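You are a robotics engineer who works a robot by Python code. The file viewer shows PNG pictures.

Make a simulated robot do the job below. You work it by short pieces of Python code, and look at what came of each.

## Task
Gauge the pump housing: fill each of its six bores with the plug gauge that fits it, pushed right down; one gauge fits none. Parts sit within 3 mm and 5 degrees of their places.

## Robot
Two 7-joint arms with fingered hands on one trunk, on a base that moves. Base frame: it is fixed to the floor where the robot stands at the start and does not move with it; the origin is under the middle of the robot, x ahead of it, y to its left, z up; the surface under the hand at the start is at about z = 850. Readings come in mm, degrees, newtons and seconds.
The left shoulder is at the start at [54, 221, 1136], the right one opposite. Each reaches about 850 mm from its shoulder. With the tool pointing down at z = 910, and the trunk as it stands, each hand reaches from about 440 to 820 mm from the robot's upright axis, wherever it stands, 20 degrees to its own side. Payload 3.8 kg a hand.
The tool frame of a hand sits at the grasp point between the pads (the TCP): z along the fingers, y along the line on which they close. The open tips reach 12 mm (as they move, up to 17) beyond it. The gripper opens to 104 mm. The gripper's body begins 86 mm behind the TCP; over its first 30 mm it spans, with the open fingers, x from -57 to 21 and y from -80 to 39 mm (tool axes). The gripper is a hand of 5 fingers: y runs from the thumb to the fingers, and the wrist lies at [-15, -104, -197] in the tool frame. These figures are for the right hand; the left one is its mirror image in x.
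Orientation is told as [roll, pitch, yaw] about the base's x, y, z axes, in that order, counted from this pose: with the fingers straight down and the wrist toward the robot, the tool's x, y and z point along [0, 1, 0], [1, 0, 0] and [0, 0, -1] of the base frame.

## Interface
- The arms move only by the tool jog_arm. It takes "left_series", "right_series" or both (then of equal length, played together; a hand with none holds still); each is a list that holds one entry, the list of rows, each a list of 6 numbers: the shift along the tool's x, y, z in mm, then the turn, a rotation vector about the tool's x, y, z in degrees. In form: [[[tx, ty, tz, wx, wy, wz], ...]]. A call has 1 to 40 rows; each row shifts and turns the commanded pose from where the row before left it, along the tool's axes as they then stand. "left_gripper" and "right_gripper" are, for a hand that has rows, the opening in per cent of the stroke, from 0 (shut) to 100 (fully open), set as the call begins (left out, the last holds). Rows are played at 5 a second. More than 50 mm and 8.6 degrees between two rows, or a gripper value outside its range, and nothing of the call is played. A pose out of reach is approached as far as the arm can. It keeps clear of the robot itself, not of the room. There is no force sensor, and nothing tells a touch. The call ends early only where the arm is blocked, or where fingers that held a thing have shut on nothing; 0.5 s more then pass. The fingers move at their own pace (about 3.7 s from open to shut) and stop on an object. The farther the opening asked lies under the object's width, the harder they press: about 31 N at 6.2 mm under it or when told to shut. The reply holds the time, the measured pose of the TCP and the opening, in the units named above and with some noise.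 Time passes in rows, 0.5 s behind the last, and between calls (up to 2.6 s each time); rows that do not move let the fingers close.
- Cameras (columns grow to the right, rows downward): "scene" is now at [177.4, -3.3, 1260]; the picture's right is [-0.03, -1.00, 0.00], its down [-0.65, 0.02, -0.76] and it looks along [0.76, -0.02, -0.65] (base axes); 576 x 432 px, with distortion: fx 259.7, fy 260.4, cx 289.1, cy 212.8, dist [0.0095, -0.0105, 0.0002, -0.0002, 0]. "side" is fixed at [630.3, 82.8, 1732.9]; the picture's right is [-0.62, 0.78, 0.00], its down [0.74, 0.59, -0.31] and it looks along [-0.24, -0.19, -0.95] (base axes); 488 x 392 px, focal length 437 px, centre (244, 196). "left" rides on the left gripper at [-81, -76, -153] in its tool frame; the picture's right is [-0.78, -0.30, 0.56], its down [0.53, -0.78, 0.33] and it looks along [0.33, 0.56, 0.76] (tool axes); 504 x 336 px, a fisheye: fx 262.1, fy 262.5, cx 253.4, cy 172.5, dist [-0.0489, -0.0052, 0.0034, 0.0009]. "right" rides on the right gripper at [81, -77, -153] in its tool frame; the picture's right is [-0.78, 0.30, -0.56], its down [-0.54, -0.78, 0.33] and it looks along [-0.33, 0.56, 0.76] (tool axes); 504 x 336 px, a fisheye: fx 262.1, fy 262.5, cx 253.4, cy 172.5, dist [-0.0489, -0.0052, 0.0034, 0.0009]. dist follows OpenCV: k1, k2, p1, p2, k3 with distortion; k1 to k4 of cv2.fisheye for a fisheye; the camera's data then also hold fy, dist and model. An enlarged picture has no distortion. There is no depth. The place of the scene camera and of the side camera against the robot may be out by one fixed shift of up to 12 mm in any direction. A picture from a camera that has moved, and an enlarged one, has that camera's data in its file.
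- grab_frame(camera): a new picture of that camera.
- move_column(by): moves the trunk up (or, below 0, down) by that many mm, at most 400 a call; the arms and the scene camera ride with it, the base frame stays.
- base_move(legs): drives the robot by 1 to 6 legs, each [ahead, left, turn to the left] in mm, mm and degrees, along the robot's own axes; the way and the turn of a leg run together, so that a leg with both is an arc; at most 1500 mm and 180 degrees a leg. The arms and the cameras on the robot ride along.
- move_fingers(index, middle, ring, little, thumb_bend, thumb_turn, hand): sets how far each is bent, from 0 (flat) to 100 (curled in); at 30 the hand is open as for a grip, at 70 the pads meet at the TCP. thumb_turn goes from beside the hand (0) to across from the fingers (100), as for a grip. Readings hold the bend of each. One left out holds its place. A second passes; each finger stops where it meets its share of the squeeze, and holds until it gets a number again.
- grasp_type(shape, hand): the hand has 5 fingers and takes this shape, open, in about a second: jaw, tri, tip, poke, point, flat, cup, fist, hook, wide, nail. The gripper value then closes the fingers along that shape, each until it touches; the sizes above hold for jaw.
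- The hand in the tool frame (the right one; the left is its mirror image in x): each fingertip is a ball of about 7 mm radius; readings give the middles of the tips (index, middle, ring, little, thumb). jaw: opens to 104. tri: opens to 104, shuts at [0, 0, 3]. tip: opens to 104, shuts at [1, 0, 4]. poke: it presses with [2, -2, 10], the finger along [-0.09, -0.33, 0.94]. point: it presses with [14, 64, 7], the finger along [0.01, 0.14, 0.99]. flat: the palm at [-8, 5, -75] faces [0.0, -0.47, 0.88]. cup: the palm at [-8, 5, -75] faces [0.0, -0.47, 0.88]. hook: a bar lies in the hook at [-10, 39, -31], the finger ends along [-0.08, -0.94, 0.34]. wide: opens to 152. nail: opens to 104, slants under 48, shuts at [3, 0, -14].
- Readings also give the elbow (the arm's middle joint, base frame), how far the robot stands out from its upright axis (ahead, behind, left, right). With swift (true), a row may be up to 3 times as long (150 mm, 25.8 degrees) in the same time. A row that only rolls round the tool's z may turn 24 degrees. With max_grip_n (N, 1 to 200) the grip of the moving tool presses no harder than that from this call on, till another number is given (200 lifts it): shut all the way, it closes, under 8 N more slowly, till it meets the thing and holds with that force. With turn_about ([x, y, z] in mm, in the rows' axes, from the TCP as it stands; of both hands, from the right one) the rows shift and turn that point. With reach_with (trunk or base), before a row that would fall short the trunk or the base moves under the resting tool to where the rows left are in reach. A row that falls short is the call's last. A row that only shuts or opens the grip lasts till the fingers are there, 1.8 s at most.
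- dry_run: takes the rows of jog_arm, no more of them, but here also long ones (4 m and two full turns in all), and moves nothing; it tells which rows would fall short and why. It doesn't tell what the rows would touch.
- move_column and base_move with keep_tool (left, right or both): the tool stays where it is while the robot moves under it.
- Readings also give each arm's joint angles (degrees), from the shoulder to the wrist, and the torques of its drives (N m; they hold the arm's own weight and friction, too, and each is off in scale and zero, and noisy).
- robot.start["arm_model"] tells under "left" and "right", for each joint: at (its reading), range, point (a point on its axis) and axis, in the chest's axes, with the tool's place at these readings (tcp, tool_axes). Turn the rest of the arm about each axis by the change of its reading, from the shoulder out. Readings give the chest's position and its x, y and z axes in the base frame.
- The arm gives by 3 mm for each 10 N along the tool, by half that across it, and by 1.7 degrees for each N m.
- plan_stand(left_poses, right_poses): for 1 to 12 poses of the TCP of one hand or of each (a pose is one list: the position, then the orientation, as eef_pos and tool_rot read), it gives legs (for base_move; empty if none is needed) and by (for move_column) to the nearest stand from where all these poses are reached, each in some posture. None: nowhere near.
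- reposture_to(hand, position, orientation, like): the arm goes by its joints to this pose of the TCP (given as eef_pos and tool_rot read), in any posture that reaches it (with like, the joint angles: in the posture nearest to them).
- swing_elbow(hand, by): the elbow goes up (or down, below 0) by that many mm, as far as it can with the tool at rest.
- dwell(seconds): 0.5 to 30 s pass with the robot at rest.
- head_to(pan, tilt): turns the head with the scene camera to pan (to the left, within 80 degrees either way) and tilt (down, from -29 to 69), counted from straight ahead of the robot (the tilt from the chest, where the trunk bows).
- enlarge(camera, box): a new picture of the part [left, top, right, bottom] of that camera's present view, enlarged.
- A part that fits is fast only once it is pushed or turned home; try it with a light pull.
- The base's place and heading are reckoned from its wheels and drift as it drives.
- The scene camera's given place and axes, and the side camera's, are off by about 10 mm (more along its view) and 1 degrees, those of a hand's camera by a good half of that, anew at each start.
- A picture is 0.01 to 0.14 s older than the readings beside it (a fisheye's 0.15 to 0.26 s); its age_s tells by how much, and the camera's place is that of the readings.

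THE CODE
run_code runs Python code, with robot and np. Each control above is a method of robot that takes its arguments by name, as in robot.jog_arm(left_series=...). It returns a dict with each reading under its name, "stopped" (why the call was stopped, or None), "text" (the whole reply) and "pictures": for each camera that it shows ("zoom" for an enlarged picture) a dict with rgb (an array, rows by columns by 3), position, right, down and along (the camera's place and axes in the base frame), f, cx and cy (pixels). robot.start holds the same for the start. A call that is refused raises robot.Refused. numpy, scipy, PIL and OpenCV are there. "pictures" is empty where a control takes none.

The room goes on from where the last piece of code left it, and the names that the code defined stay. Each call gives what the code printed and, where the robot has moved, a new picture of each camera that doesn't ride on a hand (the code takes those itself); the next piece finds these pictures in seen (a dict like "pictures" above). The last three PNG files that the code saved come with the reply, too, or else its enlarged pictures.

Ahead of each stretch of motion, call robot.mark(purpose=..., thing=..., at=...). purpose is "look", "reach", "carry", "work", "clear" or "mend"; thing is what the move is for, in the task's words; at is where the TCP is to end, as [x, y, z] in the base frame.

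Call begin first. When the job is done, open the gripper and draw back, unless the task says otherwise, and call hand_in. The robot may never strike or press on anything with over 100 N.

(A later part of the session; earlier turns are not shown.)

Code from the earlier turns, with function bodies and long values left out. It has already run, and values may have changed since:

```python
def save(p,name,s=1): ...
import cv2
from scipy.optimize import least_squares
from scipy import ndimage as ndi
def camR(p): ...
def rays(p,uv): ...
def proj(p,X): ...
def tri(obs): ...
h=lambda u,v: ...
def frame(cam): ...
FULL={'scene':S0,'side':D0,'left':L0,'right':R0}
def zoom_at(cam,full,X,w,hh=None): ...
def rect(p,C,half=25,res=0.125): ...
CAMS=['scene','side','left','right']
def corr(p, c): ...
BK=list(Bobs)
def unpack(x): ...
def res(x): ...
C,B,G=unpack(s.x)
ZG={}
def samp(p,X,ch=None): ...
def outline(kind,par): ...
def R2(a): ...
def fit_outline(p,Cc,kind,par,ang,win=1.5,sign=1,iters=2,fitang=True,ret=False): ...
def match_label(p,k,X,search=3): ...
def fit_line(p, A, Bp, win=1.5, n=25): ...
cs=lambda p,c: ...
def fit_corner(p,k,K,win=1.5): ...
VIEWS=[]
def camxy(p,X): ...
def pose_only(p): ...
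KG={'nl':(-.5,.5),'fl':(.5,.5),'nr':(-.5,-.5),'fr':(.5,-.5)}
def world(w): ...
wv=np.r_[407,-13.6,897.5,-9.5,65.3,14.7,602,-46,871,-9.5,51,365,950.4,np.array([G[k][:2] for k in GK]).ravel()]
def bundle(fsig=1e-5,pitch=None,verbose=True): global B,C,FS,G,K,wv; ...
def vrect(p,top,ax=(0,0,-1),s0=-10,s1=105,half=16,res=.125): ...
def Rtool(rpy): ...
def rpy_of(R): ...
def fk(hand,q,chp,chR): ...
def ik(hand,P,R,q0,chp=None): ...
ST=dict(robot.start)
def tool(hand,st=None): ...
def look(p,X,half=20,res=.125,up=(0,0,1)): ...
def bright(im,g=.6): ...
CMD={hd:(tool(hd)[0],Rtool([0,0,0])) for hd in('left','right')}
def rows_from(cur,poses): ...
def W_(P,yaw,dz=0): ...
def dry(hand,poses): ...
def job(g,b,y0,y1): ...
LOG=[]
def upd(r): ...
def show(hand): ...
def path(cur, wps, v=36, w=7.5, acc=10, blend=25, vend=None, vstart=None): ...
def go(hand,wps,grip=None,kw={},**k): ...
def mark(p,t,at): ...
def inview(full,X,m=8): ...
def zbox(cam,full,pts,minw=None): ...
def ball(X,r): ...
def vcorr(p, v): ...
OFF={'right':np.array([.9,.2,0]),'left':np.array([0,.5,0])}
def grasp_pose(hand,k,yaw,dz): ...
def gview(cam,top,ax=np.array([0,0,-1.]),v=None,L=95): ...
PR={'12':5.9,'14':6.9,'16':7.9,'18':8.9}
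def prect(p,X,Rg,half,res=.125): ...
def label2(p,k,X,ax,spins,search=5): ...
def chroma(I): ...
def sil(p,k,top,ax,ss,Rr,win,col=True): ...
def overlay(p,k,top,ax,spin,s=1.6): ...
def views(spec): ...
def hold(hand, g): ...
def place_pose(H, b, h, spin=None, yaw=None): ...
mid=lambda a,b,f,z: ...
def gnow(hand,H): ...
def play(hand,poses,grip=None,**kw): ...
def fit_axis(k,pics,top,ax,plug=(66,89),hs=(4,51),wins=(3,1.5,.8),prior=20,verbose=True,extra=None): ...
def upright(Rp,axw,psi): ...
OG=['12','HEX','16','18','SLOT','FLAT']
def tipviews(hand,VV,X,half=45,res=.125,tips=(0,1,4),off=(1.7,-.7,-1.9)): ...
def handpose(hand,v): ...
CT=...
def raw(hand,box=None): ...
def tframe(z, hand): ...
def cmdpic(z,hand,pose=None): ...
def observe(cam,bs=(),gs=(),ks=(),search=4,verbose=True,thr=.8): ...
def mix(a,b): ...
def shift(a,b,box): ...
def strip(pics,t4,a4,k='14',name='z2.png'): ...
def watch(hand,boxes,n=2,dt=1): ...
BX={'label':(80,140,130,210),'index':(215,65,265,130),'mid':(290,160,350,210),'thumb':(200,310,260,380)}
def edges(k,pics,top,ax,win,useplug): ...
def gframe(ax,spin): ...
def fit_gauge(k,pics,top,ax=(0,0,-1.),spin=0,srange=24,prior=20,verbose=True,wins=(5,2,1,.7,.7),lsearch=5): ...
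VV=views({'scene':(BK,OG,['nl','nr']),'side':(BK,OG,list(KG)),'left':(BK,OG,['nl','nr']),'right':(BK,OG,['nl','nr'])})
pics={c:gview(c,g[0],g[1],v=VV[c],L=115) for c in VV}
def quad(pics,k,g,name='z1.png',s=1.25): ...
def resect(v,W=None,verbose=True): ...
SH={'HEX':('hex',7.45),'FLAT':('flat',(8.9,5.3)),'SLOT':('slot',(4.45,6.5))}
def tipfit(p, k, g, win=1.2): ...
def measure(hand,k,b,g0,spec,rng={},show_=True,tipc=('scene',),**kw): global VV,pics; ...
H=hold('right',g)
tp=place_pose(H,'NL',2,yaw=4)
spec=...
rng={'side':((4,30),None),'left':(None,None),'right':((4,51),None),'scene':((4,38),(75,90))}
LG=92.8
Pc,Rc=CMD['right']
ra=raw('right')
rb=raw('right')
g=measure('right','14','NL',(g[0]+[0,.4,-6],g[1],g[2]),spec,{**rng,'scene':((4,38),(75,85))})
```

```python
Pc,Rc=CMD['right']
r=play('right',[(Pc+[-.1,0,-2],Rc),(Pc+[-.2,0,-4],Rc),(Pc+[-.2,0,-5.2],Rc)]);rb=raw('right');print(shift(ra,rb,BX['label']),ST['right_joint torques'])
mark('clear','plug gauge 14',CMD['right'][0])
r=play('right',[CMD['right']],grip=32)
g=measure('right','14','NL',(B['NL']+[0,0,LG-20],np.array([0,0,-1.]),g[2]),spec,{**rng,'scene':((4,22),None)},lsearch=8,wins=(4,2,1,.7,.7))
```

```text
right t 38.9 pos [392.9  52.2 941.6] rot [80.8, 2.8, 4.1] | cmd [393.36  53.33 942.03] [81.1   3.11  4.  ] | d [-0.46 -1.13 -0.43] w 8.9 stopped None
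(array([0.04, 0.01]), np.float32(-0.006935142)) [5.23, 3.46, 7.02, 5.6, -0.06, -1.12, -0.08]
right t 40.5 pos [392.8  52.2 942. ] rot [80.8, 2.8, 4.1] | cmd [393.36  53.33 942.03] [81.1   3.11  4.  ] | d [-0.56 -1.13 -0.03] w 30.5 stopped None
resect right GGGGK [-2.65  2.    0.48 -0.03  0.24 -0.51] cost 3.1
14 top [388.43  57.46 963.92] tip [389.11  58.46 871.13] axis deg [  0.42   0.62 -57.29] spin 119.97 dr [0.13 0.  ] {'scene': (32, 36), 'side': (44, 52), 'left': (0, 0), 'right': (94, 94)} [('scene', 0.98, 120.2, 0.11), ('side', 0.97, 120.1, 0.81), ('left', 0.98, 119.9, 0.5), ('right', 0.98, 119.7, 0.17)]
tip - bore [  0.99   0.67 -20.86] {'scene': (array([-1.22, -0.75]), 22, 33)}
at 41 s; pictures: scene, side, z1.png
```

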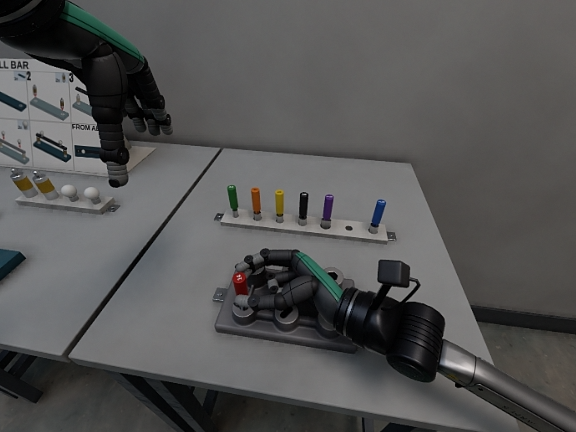

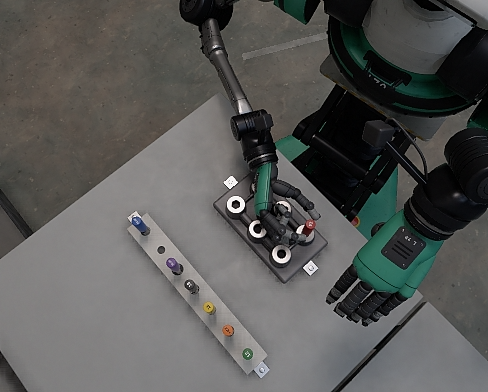

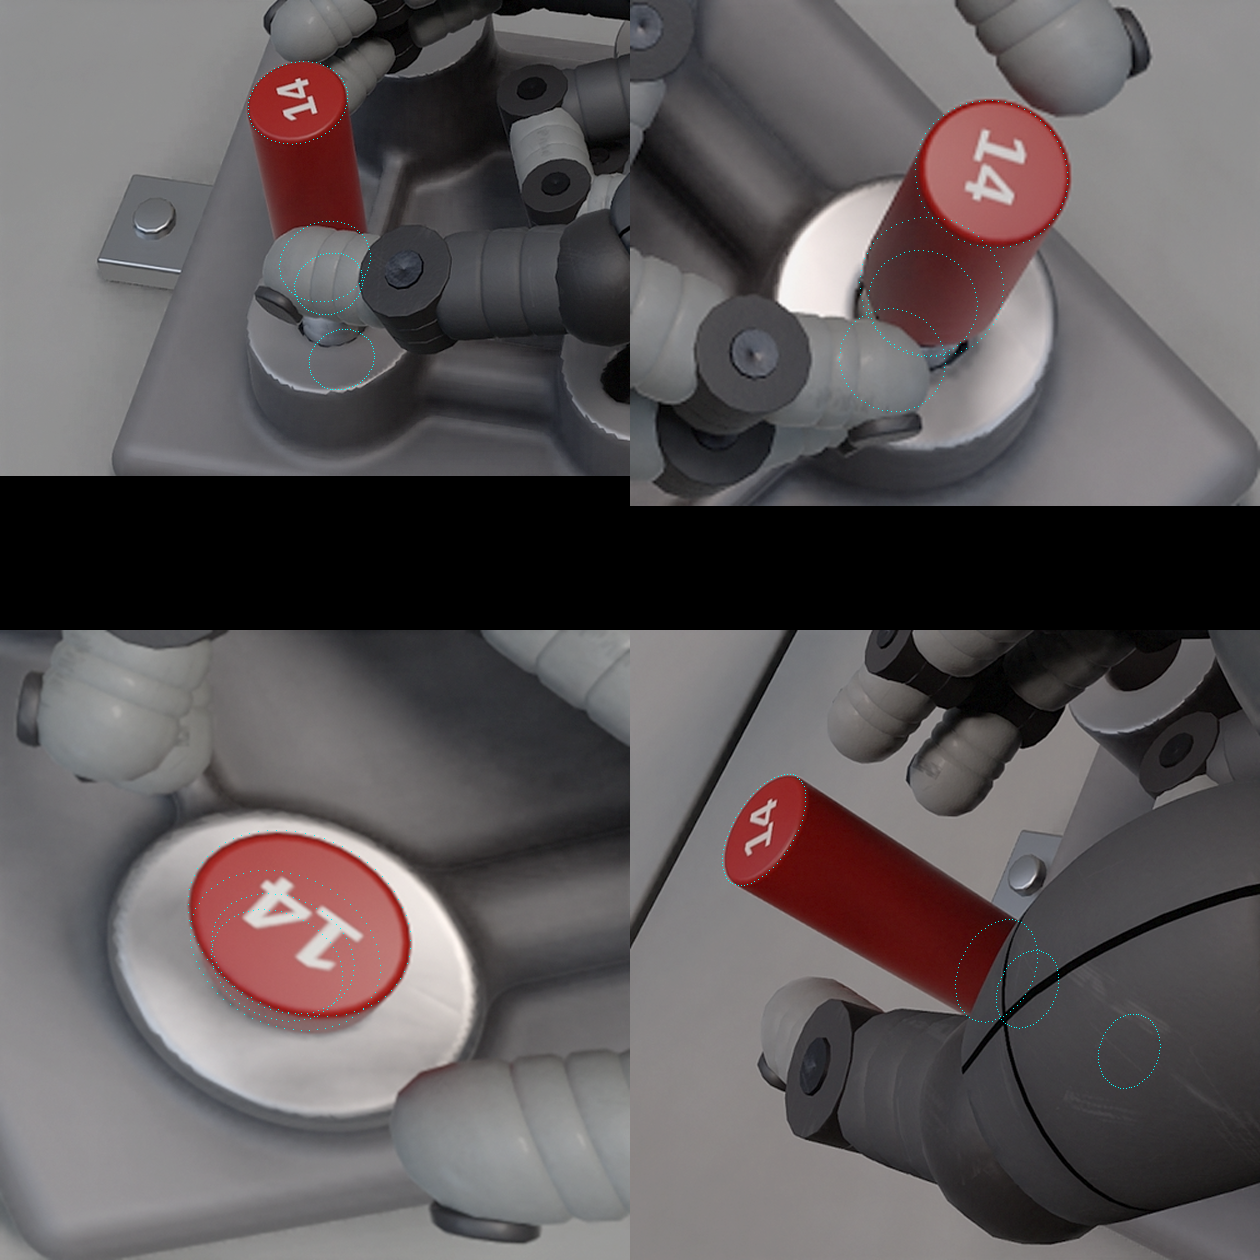

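```python
V0=dict(zip(CAMS,VIEWS[:4]));rows=[]
for k in['SLOT','HEX','FLAT']:
    row=[]
    for c in CAMS:
        p=vcorr(ZG[c,k],V0[c]);im=bright(rect(p,G[k]-[0,0,62.6],14,.0875),.7).copy()
        P_,N=outline(*SH[k]);P_=P_@R2(wv[9]).T
        for q in P_[::2]: cv2.circle(im,(int(round(159.5-q[1]/.0875)),int(round(159.5-q[0]/.0875))),0,(0,255,255))
        row.append(im)
    rows.append(np.hstack(row))
save(np.vstack(rows),'z1.png')
for k,d,hl in(('SLOT',4.45,5.5),('HEX',7.45,3.3)):
    for c in('scene','left'):
        for a in([180] if k=='SLOT' else[120,180,240]):
            e=np.r_[R2(wv[9]+a)@[1,0],0];t=np.array([-e[1],e[0],0]);X=G[k]-[0,0,62.6]+d*e
            f=fit_line(vcorr(ZG[c,k],V0[c]),X-hl*t,X+hl*t,.8);dd=f[1]-f[0];print(k,c,a,'angle %.2f'%np.degrees(np.arctan2(np.cross(t,dd)[2],t@dd)),np.round(f[2:4],2))
OFF['right']=np.array([2.0,.4,0])
P,R=CMD['right']
for y0 in(-28,-20):
    pre=grasp_pose('right','SLOT',y0,14)
    wps=[(P+[2,-28,22],R),(P+[15,-55,65],mid(CMD['right'],pre,.12,0)[1]),(pre[0]+[-35,0,48],pre[1]),(pre[0]+[0,0,22],pre[1]),pre]
    ps=path(CMD['right'],wps,v=32,w=7.5,acc=8,blend=18)
    print(len(ps),dry('right',ps+job('SLOT','SLOT',y0,y0+58)[1:]+job('FLAT','FLAT',-70,55)))
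```

```text
SLOT scene 180 angle -0.18 [0.02 0.4 ]
SLOT left 180 angle -0.92 [0.02 0.1 ]
HEX scene 120 angle 1.43 [0.03 0.15]
HEX scene 180 angle -0.17 [0.03 0.45]
HEX scene 240 angle -0.83 [0.02 0.15]
HEX left 120 angle 0.35 [0.03 0.05]
HEX left 180 angle 0.00 [0.03 0.  ]
HEX left 240 angle -0.52 [ 0.02 -0.1 ]
19 every row is in reach
right fingertips at the last pose, as now bent (base frame): [[448.0, 6.0, 1024.0], [463.0, -5.0, 1024.0], [458.0, -39.0, 1084.0], [467.0, -47.0, 1090.0], [427.0, -40.0, 1024.0]]
19 every row is in reach
right fingertips at the last pose, as now bent (base frame): [[448.0, 5.0, 1024.0], [463.0, -5.0, 1024.0], [458.0, -39.0, 1084.0], [467.0, -47.0, 1090.0], [427.0, -40.0, 1024.0]]
at 41 s; pictures: scene, side, z1.png
```

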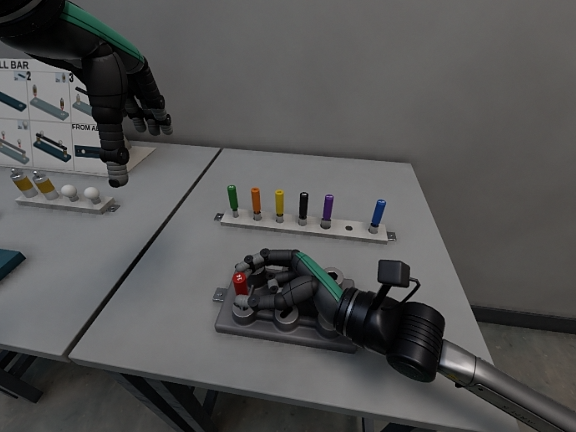

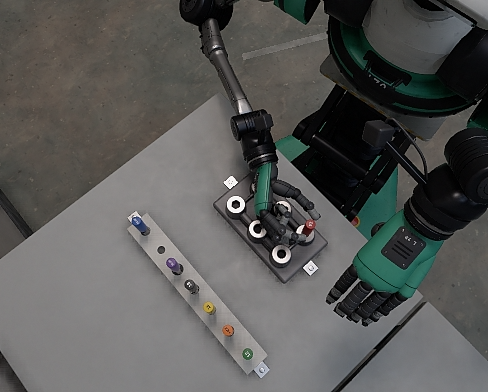

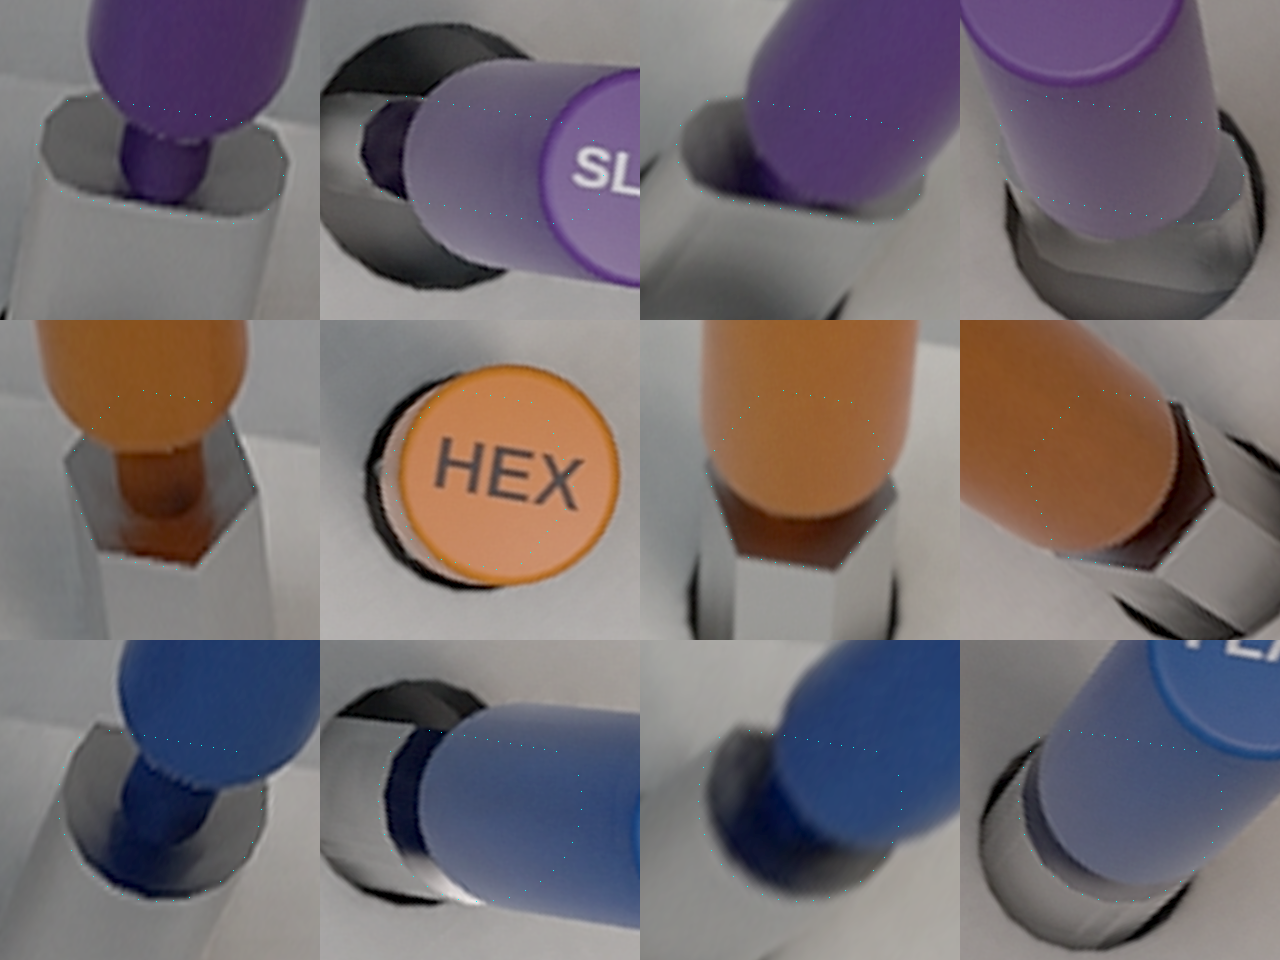

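```python
y0=-24;gp=grasp_pose('right','SLOT',y0,-18);P,R=CMD['right']
wps=[(P+[2,-28,22],R),(P+[15,-55,65],mid(CMD['right'],gp,.12,0)[1]),(gp[0]+[-35,0,80],gp[1]),(gp[0]+[0,0,52],gp[1]),gp]
ps=path(CMD['right'],wps,v=32,w=7.5,acc=8,blend=18,vend=(12,32));print(len(ps))
mark('reach','plug gauge SLOT',gp[0])
r=play('right',ps);print(ST['right_joint angles'],ST['right_fingertips'])
v=resect(observe('right',BK,OG,['nl','nr'],verbose=False,search=5));Pt,Rt=handpose('right',v);print(Pt-gp[0],rpy_of(Rt),'gauge in tool',Rt.T@(G['SLOT']-Pt))
VV={'scene':resect(observe('scene',BK[:3]+BK[4:],OG,['nl','nr'],verbose=False)),'right':v,'left':resect(observe('left',BK[:3]+BK[4:],OG,['nl','nr'],verbose=False))}
sv=CMD['right'];CMD['right']=(Pt,Rt);TV,ims=tipviews('right',VV,gp[0],half=35,res=.14);CMD['right']=sv
save(np.hstack(ims),'z1.png')
```

```text
21
right t 45.0 pos [ 597.7 -100.2  927.4] rot [-0.2, -0.2, -24.0] | cmd [597.43 -98.73 926.45] [  0.   0. -24.] | d [ 0.27 -1.47  0.95] w 30.5 stopped None
[86.9, 30.5, -77.0, 94.2, -136.9, 93.6, -97.9] [[9.4, 23.8, 3.7], [-8.9, 24.2, 3.5], [-24.5, -7.1, -54.5], [-37.6, -8.3, -62.7], [0.4, -25.3, 4.9]]
resect right GGGG [ 2.08  0.1  -1.91  0.01  0.35 -0.22] cost 2.0
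[-0.93 -1.79  3.29] [ -0.39  -0.12 -23.95] gauge in tool [  3.92   0.56 -14.74]
resect scene GGGGGBBBBBK [-0.08 -0.19  0.07 -0.    0.   -0.01] cost 2.9
resect left GGGGBBBBKK [-0.09 -0.03  0.28 -0.01 -0.    0.02] cost 2.5
at 45 s; pictures: scene, side, z1.png
```

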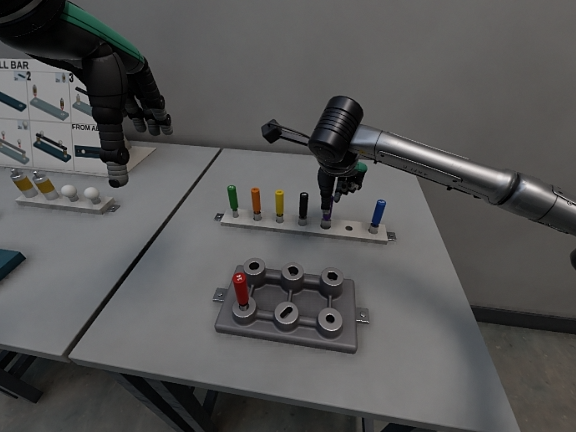

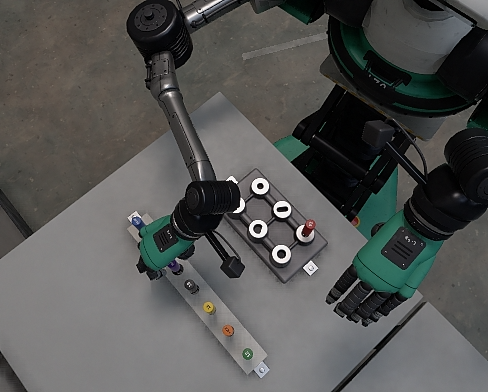

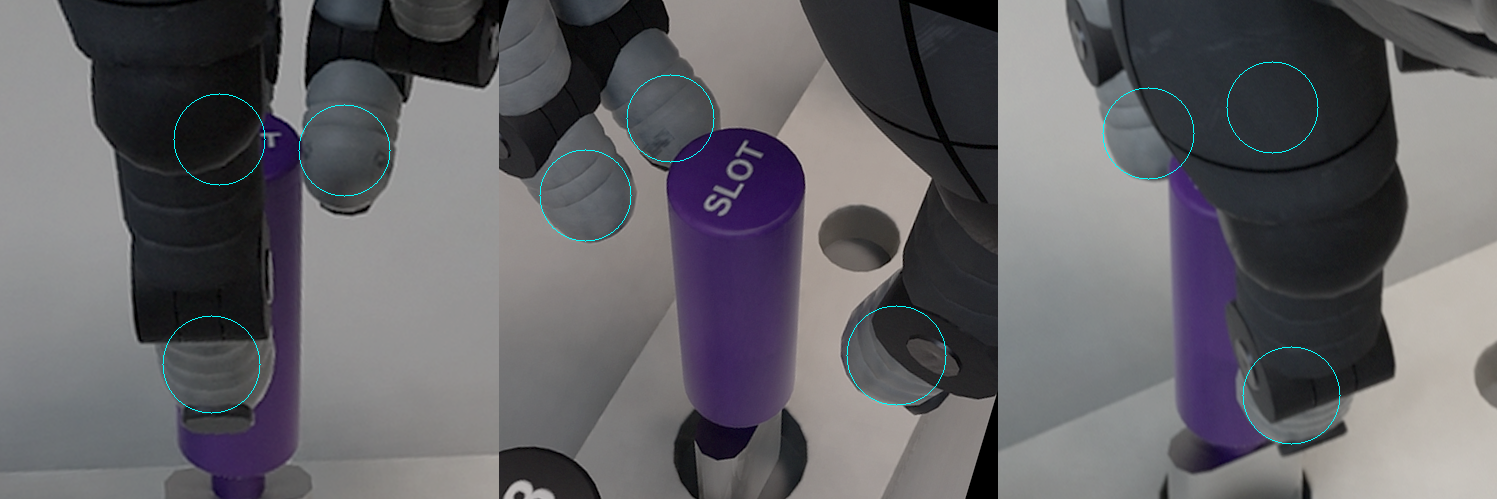

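```python
DOWN=np.array([0,0,-1.])
def add_lines(v,ks,win=2.):
    cam=v['cam'];fc=vcorr(FULL[cam],v);L=[]
    for k in ks:
        if k=='18' or not inview(fc,G[k]-[0,0,45],15): continue
        p=vcorr(zbox(cam,fc,np.r_[ball(G[k]-[0,0,25],14),ball(G[k]-[0,0,55],14)]),v)
        for s_ in(36.,42.,48.):
            E=sil(p,k,G[k],DOWN,np.array([s_]),8.9,win)
            if len(E)==2 and abs(np.linalg.norm(E[0]-E[1])-17.9)<.5: L.append((k,camxy(p,(E[0]+E[1])/2)))
    v['lines']=L;return v
def resect(v,W=None,verbose=True):
    W=W or world(wv);sp,sr=(1.5,.25) if v['cam'] in CT else(.6,.15)
    if not v['obs']: v['e']=np.zeros(6);print('no features',v['cam']);return v
    def r(e):
        q=corr(v['pose'],C[v['cam']]+e);Rq=camR(q);c=(np.array([W[o[0]] for o in v['obs']])-q['position'])@Rq
        m=np.c_[np.array([o[1] for o in v['obs']]),np.ones(len(c))]; m/=np.linalg.norm(m,axis=1)[:,None];ll=[]
        for k,xy in v.get('lines',[]):
            n=np.cross(Rq@np.r_[xy,1],DOWN);ll.append((G[k]-q['position'])@n/np.linalg.norm(n)/.1)
        return np.r_[(np.cross(m,c)/np.array([o[2] for o in v['obs']])[:,None]).ravel(),e[:3]/sp,e[3:]/sr,ll]
    s=least_squares(r,np.zeros(6),loss='soft_l1',f_scale=2);s=least_squares(r,s.x,loss='cauchy',f_scale=2.5);v['e']=s.x
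    if verbose: print('resect',v['cam'],''.join(o[0][0] for o in v['obs']),len(v.get('lines',[])),s.x,'cost %.1f'%s.cost)
    return v
print([o[0] for o in v['obs']])
resect(add_lines(v,OG));Pt,Rt=handpose('right',v);print(Pt-gp[0],rpy_of(Rt),'gauge in tool',Rt.T@(G['SLOT']-Pt))
TV['right']=None
sv=CMD['right'];CMD['right']=(Pt,Rt);TV,ims=tipviews('right',VV,gp[0],half=35,res=.14);CMD['right']=sv
save(np.hstack(ims),'z1.png');save(FULL['right'],'z2.png',2)
```

```text
[('G', 'HEX'), ('G', '16'), ('G', '18'), ('G', 'SLOT')]
resect right GGGG 9 [ 2.32  0.4  -1.86  0.11  0.27 -0.16] cost 6.1
[-0.86 -1.78  3.15] [ -0.26  -0.17 -23.91] gauge in tool [  3.91   0.52 -14.86]
at 45 s; pictures: z1.png, z2.png
```

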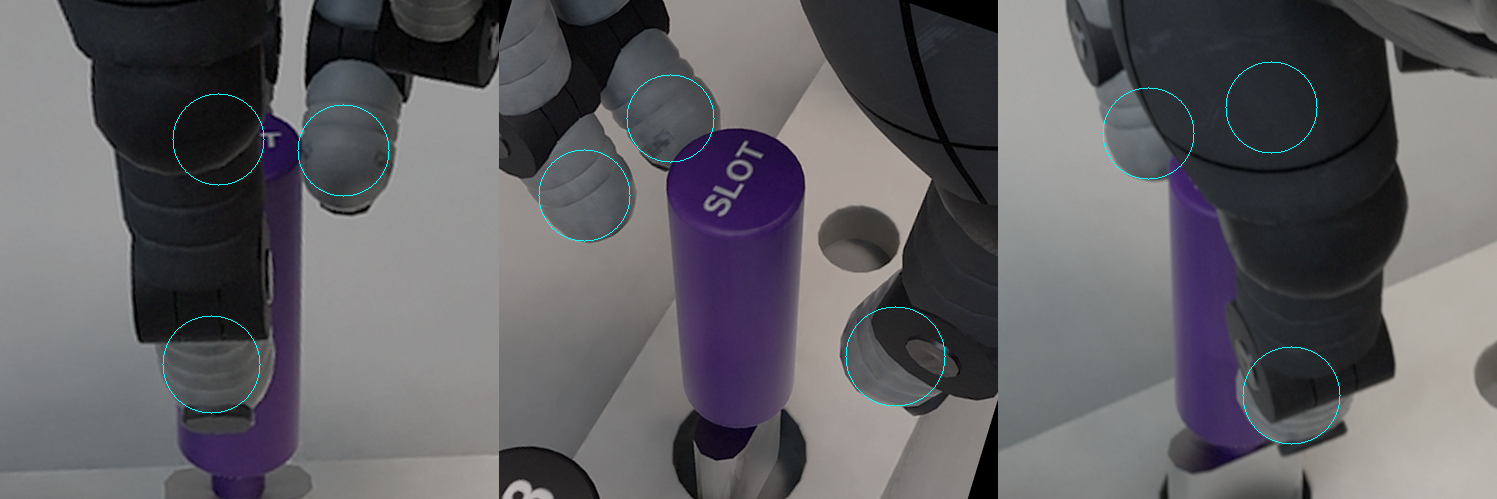

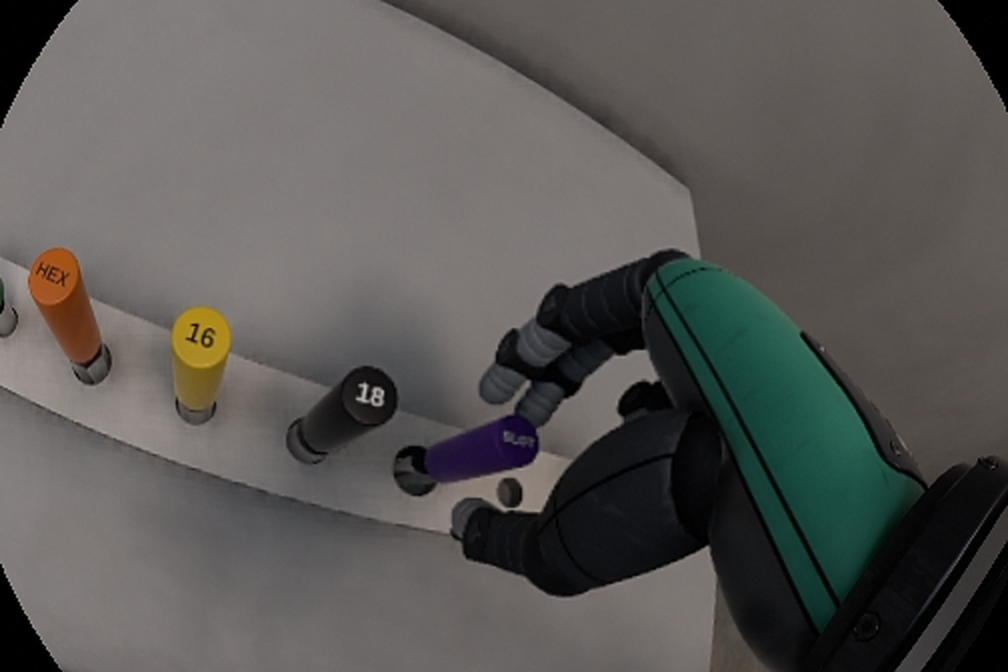

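```python
for nm,o in {'i':[('right',(90,196)),('left',(149,134))],'m':[('scene',(348,162)),('right',(175,119))],'t':[('scene',(215,362)),('right',(393,355)),('left',(293,393))]}.items():
    X,e=tri([(TV[c],uv) for c,uv in o]);print(nm,X,Rt.T@(X-Pt),e)
# the index's last joint pin, a sharp mark
print(ST['right_fingertips'])
q=TV['scene'];print('scene lateral: thumb',(215-249.5)*.14,'gauge',proj(q,G['SLOT']-[0,0,18]))
for c in('scene','left'):
    for nm,uv,y in([('t',(215,362),-25.5),('m',(348,162),23.3)] if c=='scene' else[('t',(293,393),-25.5),('i',(149,134),23.3)]):
        d=Rt.T@rays(TV[c],uv)[0];o=Rt.T@(TV[c]['position']-Pt);print(c,nm,o+d*(y-o[1])/d[1],d)
```

```text
i [620.9  -98.69 929.51] [11.54 21.5   0.11] [0.0, 0.0]
m [ 614.86 -117.53  926.38] [-8.13 23.62  3.34] [0.4, 0.4]
t [574.18 -88.56 926.16] [  1.88 -25.32   3.36] [0.3, 0.2, 0.1]
[[9.4, 23.8, 3.7], [-8.9, 24.2, 3.5], [-24.5, -7.1, -54.5], [-37.6, -8.3, -62.7], [0.4, -25.3, 4.9]]
scene lateral: thumb -4.83 gauge [[235.57 245.59]]
scene t [  1.6  -25.5    2.95] [0.16 0.76 0.63]
scene m [-7.95 23.3   3.49] [0.13 0.79 0.59]
left t [  2.   -25.5    3.18] [-0.15  0.57  0.81]
left i [11.21 23.3   2.26] [-0.12  0.64  0.76]
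at 45 s; pictures: none, as the robot has not moved
```

```python
Pc,Rc=CMD['right'];gp=(Pc+Rc@[2.0,.3,2.5],Rc);mark('reach','plug gauge SLOT',gp[0])
r=play('right',[gp],grip=22)
v=resect(observe('right',BK,OG,['nl','nr'],verbose=False,search=5),verbose=False);resect(add_lines(v,OG));Pt,Rt=handpose('right',v);print(Pt-gp[0],'gauge in tool',Rt.T@(G['SLOT']-Pt),ST['right_fingertips'])
r0=raw('right')
r=play('right',[gp],grip=0,max_grip_n=6);print(ST['right_fingertips'],ST['right_bend'])
ra=raw('right')
r=robot.dwell(seconds=1);upd(r);print(ST['right_gripper_width'],ST['right_fingertips'],ST['right_bend'])
rb=raw('right')
save(np.vstack([np.hstack([bright(r0['rgb'],.7),bright(ra['rgb'],.7)]),np.hstack([bright(rb['rgb'],.7),mix(ra,rb)])]),'z1.png',1.2)
```

```text
right t 45.7 pos [598.  -98.  923.8] rot [-0.2, -0.2, -24.0] | cmd [598.51 -97.03 923.95] [  0.   0. -24.] | d [-0.51 -0.97 -0.15] w 25.8 stopped None
resect right GGGG 6 [ 0.81  1.71 -0.23  0.15  0.2  -0.14] cost 2.6
[-1.25 -1.43  0.54] gauge in tool [  1.75   0.73 -19.96] [[8.6, 20.4, 3.2], [-9.4, 21.6, 4.0], [-24.5, -7.1, -54.5], [-37.6, -8.3, -62.7], [0.6, -18.7, 2.5]]
right t 47.2 pos [598.  -98.4 923.7] rot [-0.2, -0.2, -24.0] | cmd [598.51 -97.03 923.95] [  0.   0. -24.] | d [-0.51 -1.37 -0.25] w 10.7 stopped None
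[[8.7, 12.1, 4.6], [-9.8, 12.0, 4.3], [-25.3, -6.8, -60.2], [-36.4, -8.1, -66.2], [-0.4, -13.1, 3.7]] [65.0, 66.0, 98.0, 99.0, 66.0, 100.0]
11.1 [[8.7, 12.1, 4.6], [-9.8, 12.0, 4.3], [-25.2, -5.0, -65.0], [-37.0, -5.8, -70.0], [-0.4, -13.1, 3.7]] [66.0, 66.0, 100.0, 100.0, 66.0, 100.0]
at 48 s; pictures: scene, side, z1.png
```

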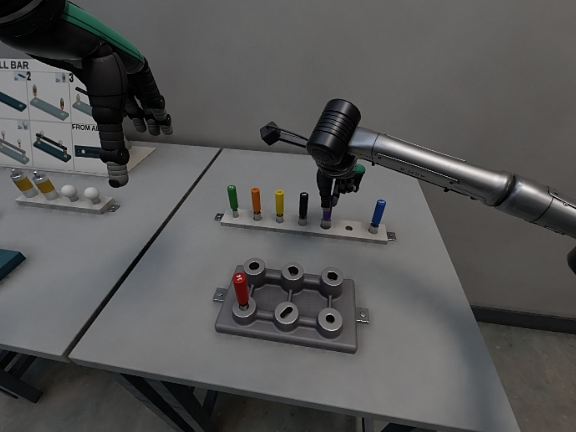

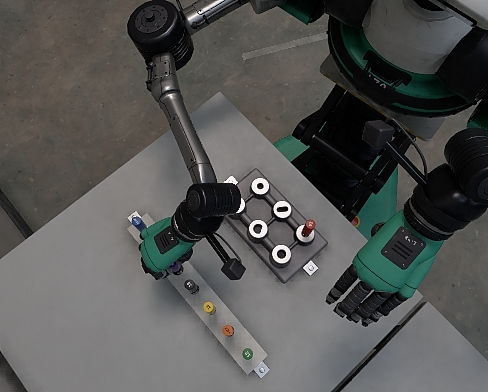

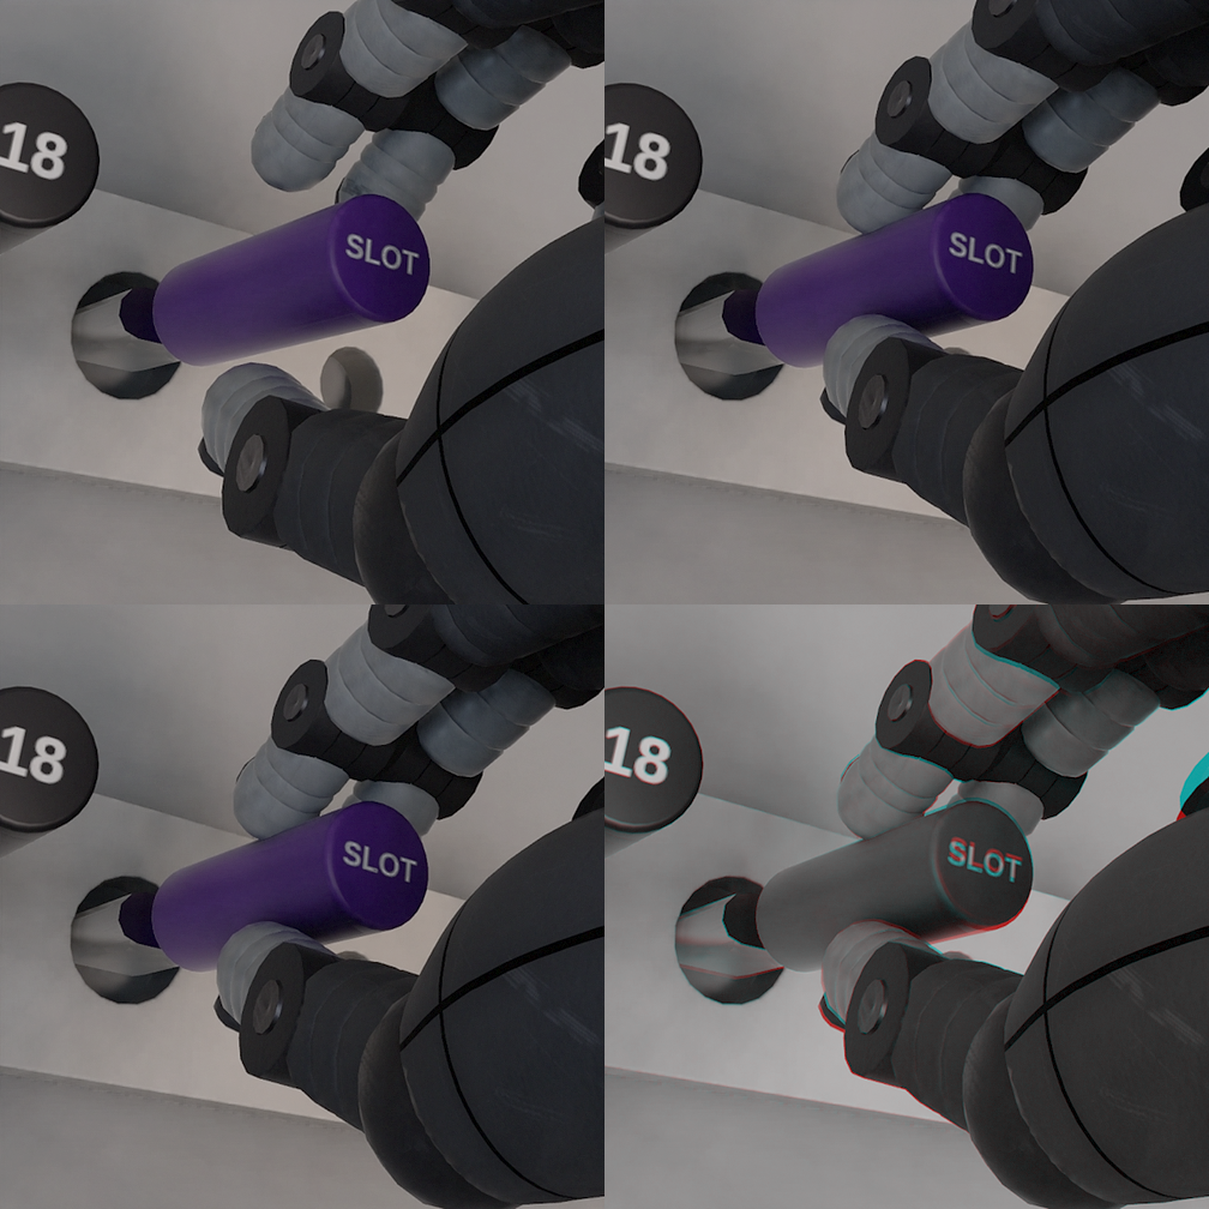

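```python
Pc,Rc=CMD['right'];mark('carry','plug gauge SLOT',B['SLOT']+[0,0,52])
r=play('right',[(Pc+[0,0,3],Rc),(Pc+[0,0,6.5],Rc),(Pc+[0,0,8],Rc),(Pc+[0,0,8],Rc)]);print(ST['right_fingertips'],ST['right_bend'])
rc=raw('right');BX={'label':(278,185,355,240),'index':(222,50,280,120),'thumb':(200,300,260,380)}
print({k:shift(rb,rc,b) for k,b in BX.items()})
save(np.hstack([bright(rc['rgb'],.7),mix(rb,rc)]),'z2.png',1.2)
OG=['12','HEX','16','18','FLAT'];OB=['FL','FLAT','HEX','SLOT','NR']
def measure(hand,k,b,g0,cams,rng={},show_=True,tipc=('scene',),**kw):
    global VV,pics
    VV={c:resect(observe(c,[x for x in OB if x!=b],OG,list(KG) if c=='side' else['nl','nr'],verbose=False,search=5),verbose=False) for c in cams}
    resect(add_lines(VV[hand],OG));print({c:len(VV[c]['obs']) for c in VV},'hand true-cmd',handpose(hand,VV[hand])[0]-CMD[hand][0])
    pics={c:gview(c,g0[0],g0[1],v=VV[c],L=105) for c in VV}
    for c in rng:
        if c in pics: pics[c]['_rng']=rng[c]
    kw.setdefault('srange',8);kw.setdefault('wins',(3,2,1,.7,.7))
    g=fit_gauge(k,pics,*g0,**kw)
    if b: print('tip - bore',g[0]+LG*g[1]-B[b],{c:tipfit(pics[c],k,g) for c in tipc})
    if show_: quad(pics,k,g)
    return g
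g=measure('right','SLOT',None,(G['SLOT']+[0,0,8],DOWN,0),['scene','right','left','side'])
```

```text
right t 49.1 pos [597.5 -97.7 932.3] rot [-0.2, -0.2, -24.0] | cmd [598.51 -97.03 931.95] [  0.   0. -24.] | d [-1.01 -0.67  0.35] w 11.1 stopped None
[[8.7, 12.1, 4.6], [-9.8, 12.0, 4.3], [-25.2, -5.0, -65.0], [-37.0, -5.8, -70.0], [-0.4, -13.1, 3.7]] [66.0, 66.0, 100.0, 100.0, 66.0, 100.0]
{'label': (array([-0.13,  0.02]), np.float32(-0.14185275)), 'index': (array([ 0., -0.]), np.float32(-0.03890651)), 'thumb': (array([-0.01,  0.  ]), np.float32(-0.0017304614))}
resect right GGG 3 [ 0.35  2.19  0.86  0.    0.22 -0.17] cost 1.9
{'scene': 11, 'right': 3, 'left': 10, 'side': 13} hand true-cmd [-1.74 -1.81 -0.73]
SLOT top [597.86 -97.12 950.74] tip [598.42 -98.48 857.95] axis deg [  0.35  -0.84 -57.29] spin -0.17 dr [0. 0.] {'scene': (53, 59), 'right': (56, 63), 'left': (38, 47), 'side': (20, 55)} [('right', 0.93, -0.2, 0.01)]
at 49 s; pictures: scene, side, z2.png, z1.png
```

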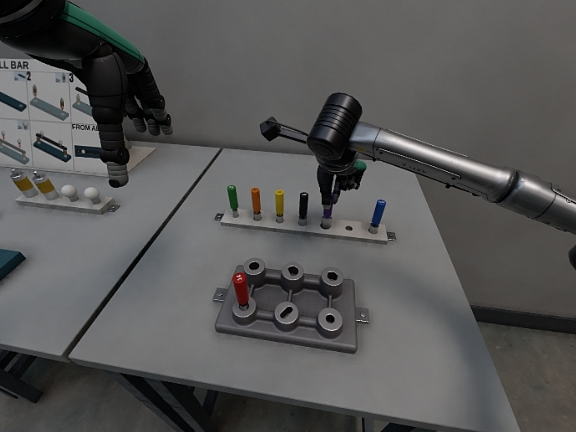

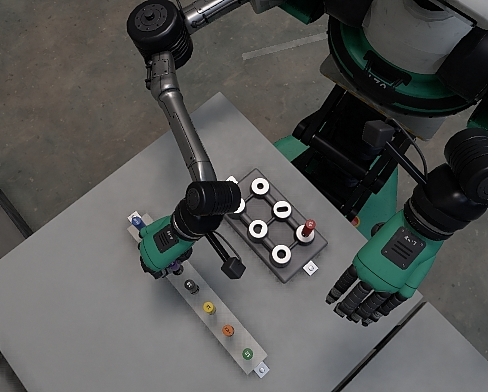

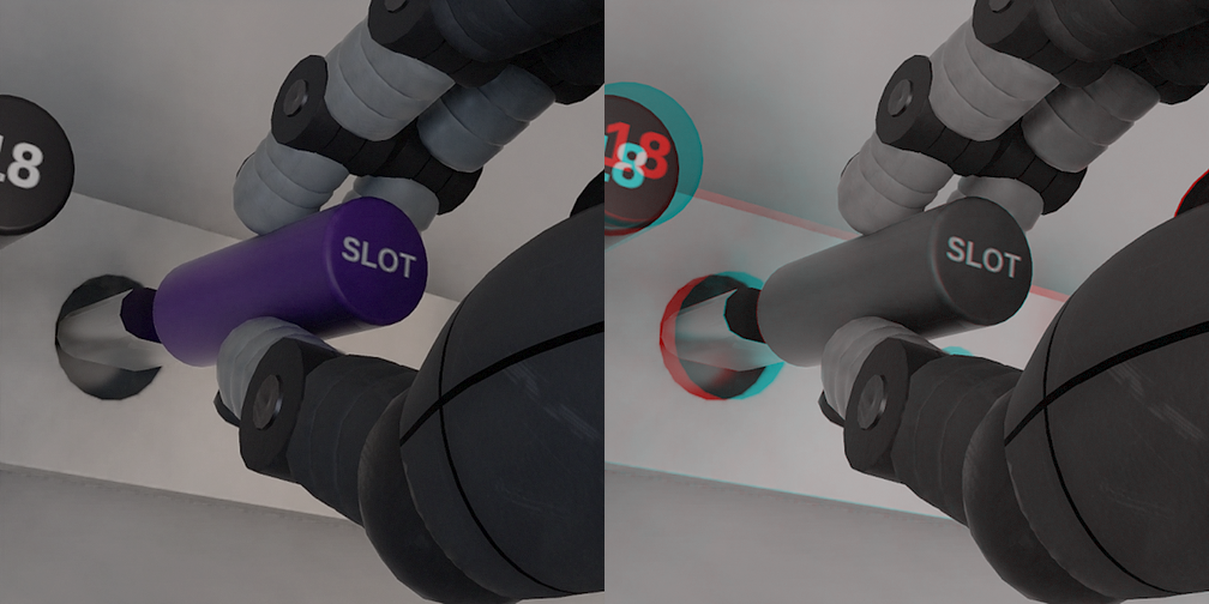

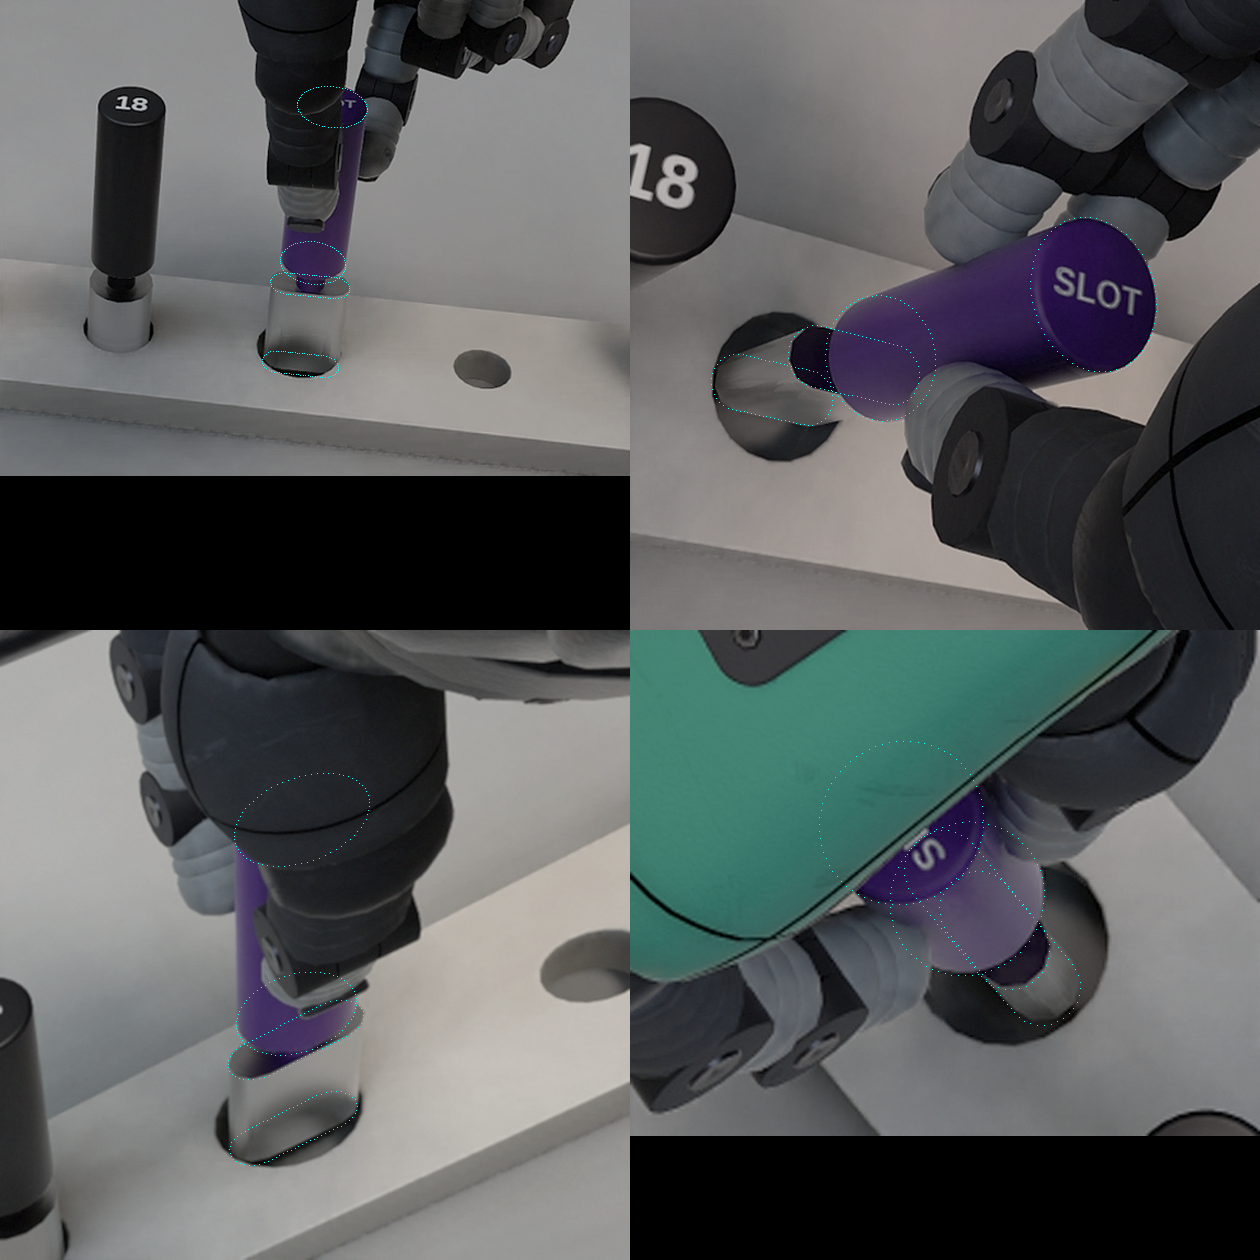

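```python
SPIN={'SLOT':55.2,'FLAT':120.0,'HEX':15.0}
def go(hand,wps,grip=None,kw={},settle=1,**k):
    ps=path(CMD[hand],wps,**k);return play(hand,ps+ps[-1:]*settle,grip,**kw)
H=hold('right',g);hv=place_pose(H,'SLOT',9,spin=SPIN['SLOT']);P,R=CMD['right'];print(hv[0],rpy_of(hv[1]))
zc_=hv[0][2]+24
wps=[(P+[0,0,36],R),mid(CMD['right'],hv,.3,zc_),mid(CMD['right'],hv,.94,zc_),hv]
mark('carry','plug gauge SLOT',place_pose(H,'SLOT',-20.5,spin=SPIN['SLOT'])[0])
r=go('right',wps,v=26,w=6.5,acc=6,blend=20,vstart=(8,8));print(ST['right_fingertips'],ST['right_joint angles'])
rd_=raw('right');print({k:shift(rc,rd_,b) for k,b in BX.items()})
g=measure('right','SLOT','SLOT',gnow('right',H),['scene','right','left','side'],tipc=('scene','right','left'),wins=(4,2,1,.7,.7))
```

```text
[377.18  -6.67 974.99] [ 0.63  0.66 31.37]
right t 52.8 pos [377.2  -7.5 977. ] rot [0.6, 0.5, 31.3] | cmd [377.18  -6.67 974.99] [ 0.63  0.66 31.37] | d [ 0.02 -0.83  2.01] w 11.1 stopped None
[[8.7, 12.1, 4.6], [-9.8, 12.0, 4.3], [-25.2, -5.0, -65.0], [-37.0, -5.8, -70.0], [-0.4, -13.1, 3.7]] [85.4, 41.6, -70.1, 136.6, -120.7, 85.8, -120.7]
{'label': (array([-0.02,  0.05]), np.float32(0.10200457)), 'index': (array([-0.02,  0.09]), np.float32(-0.7461451)), 'thumb': (array([ 0.04, -0.3 ]), np.float32(0.3815733))}
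resect right GGBBKK 6 [-0.28  1.6  -0.08  0.14  0.29  0.04] cost 2.5
{'scene': 7, 'right': 6, 'left': 9, 'side': 12} hand true-cmd [-0.03 -1.29 -0.06]
SLOT top [376.44  -6.15 994.59] tip [376.75  -5.5  901.79] axis deg [  0.19   0.41 -57.29] spin 54.99 dr [0.03 0.  ] {'scene': (44, 49), 'right': (46, 62), 'left': (47, 57), 'side': (1, 2)} [('right', 0.96, 55.0, 0.04)]
tip - bore [-0.43  1.83  9.81] {'scene': (array([-0.23, -0.54]), 30, 35), 'right': (array([-0.11, -0.52]), 31, 35), 'left': (array([ 0.11, -0.9 ]), 20, 35)}
at 53 s; pictures: scene, side, z1.png
```

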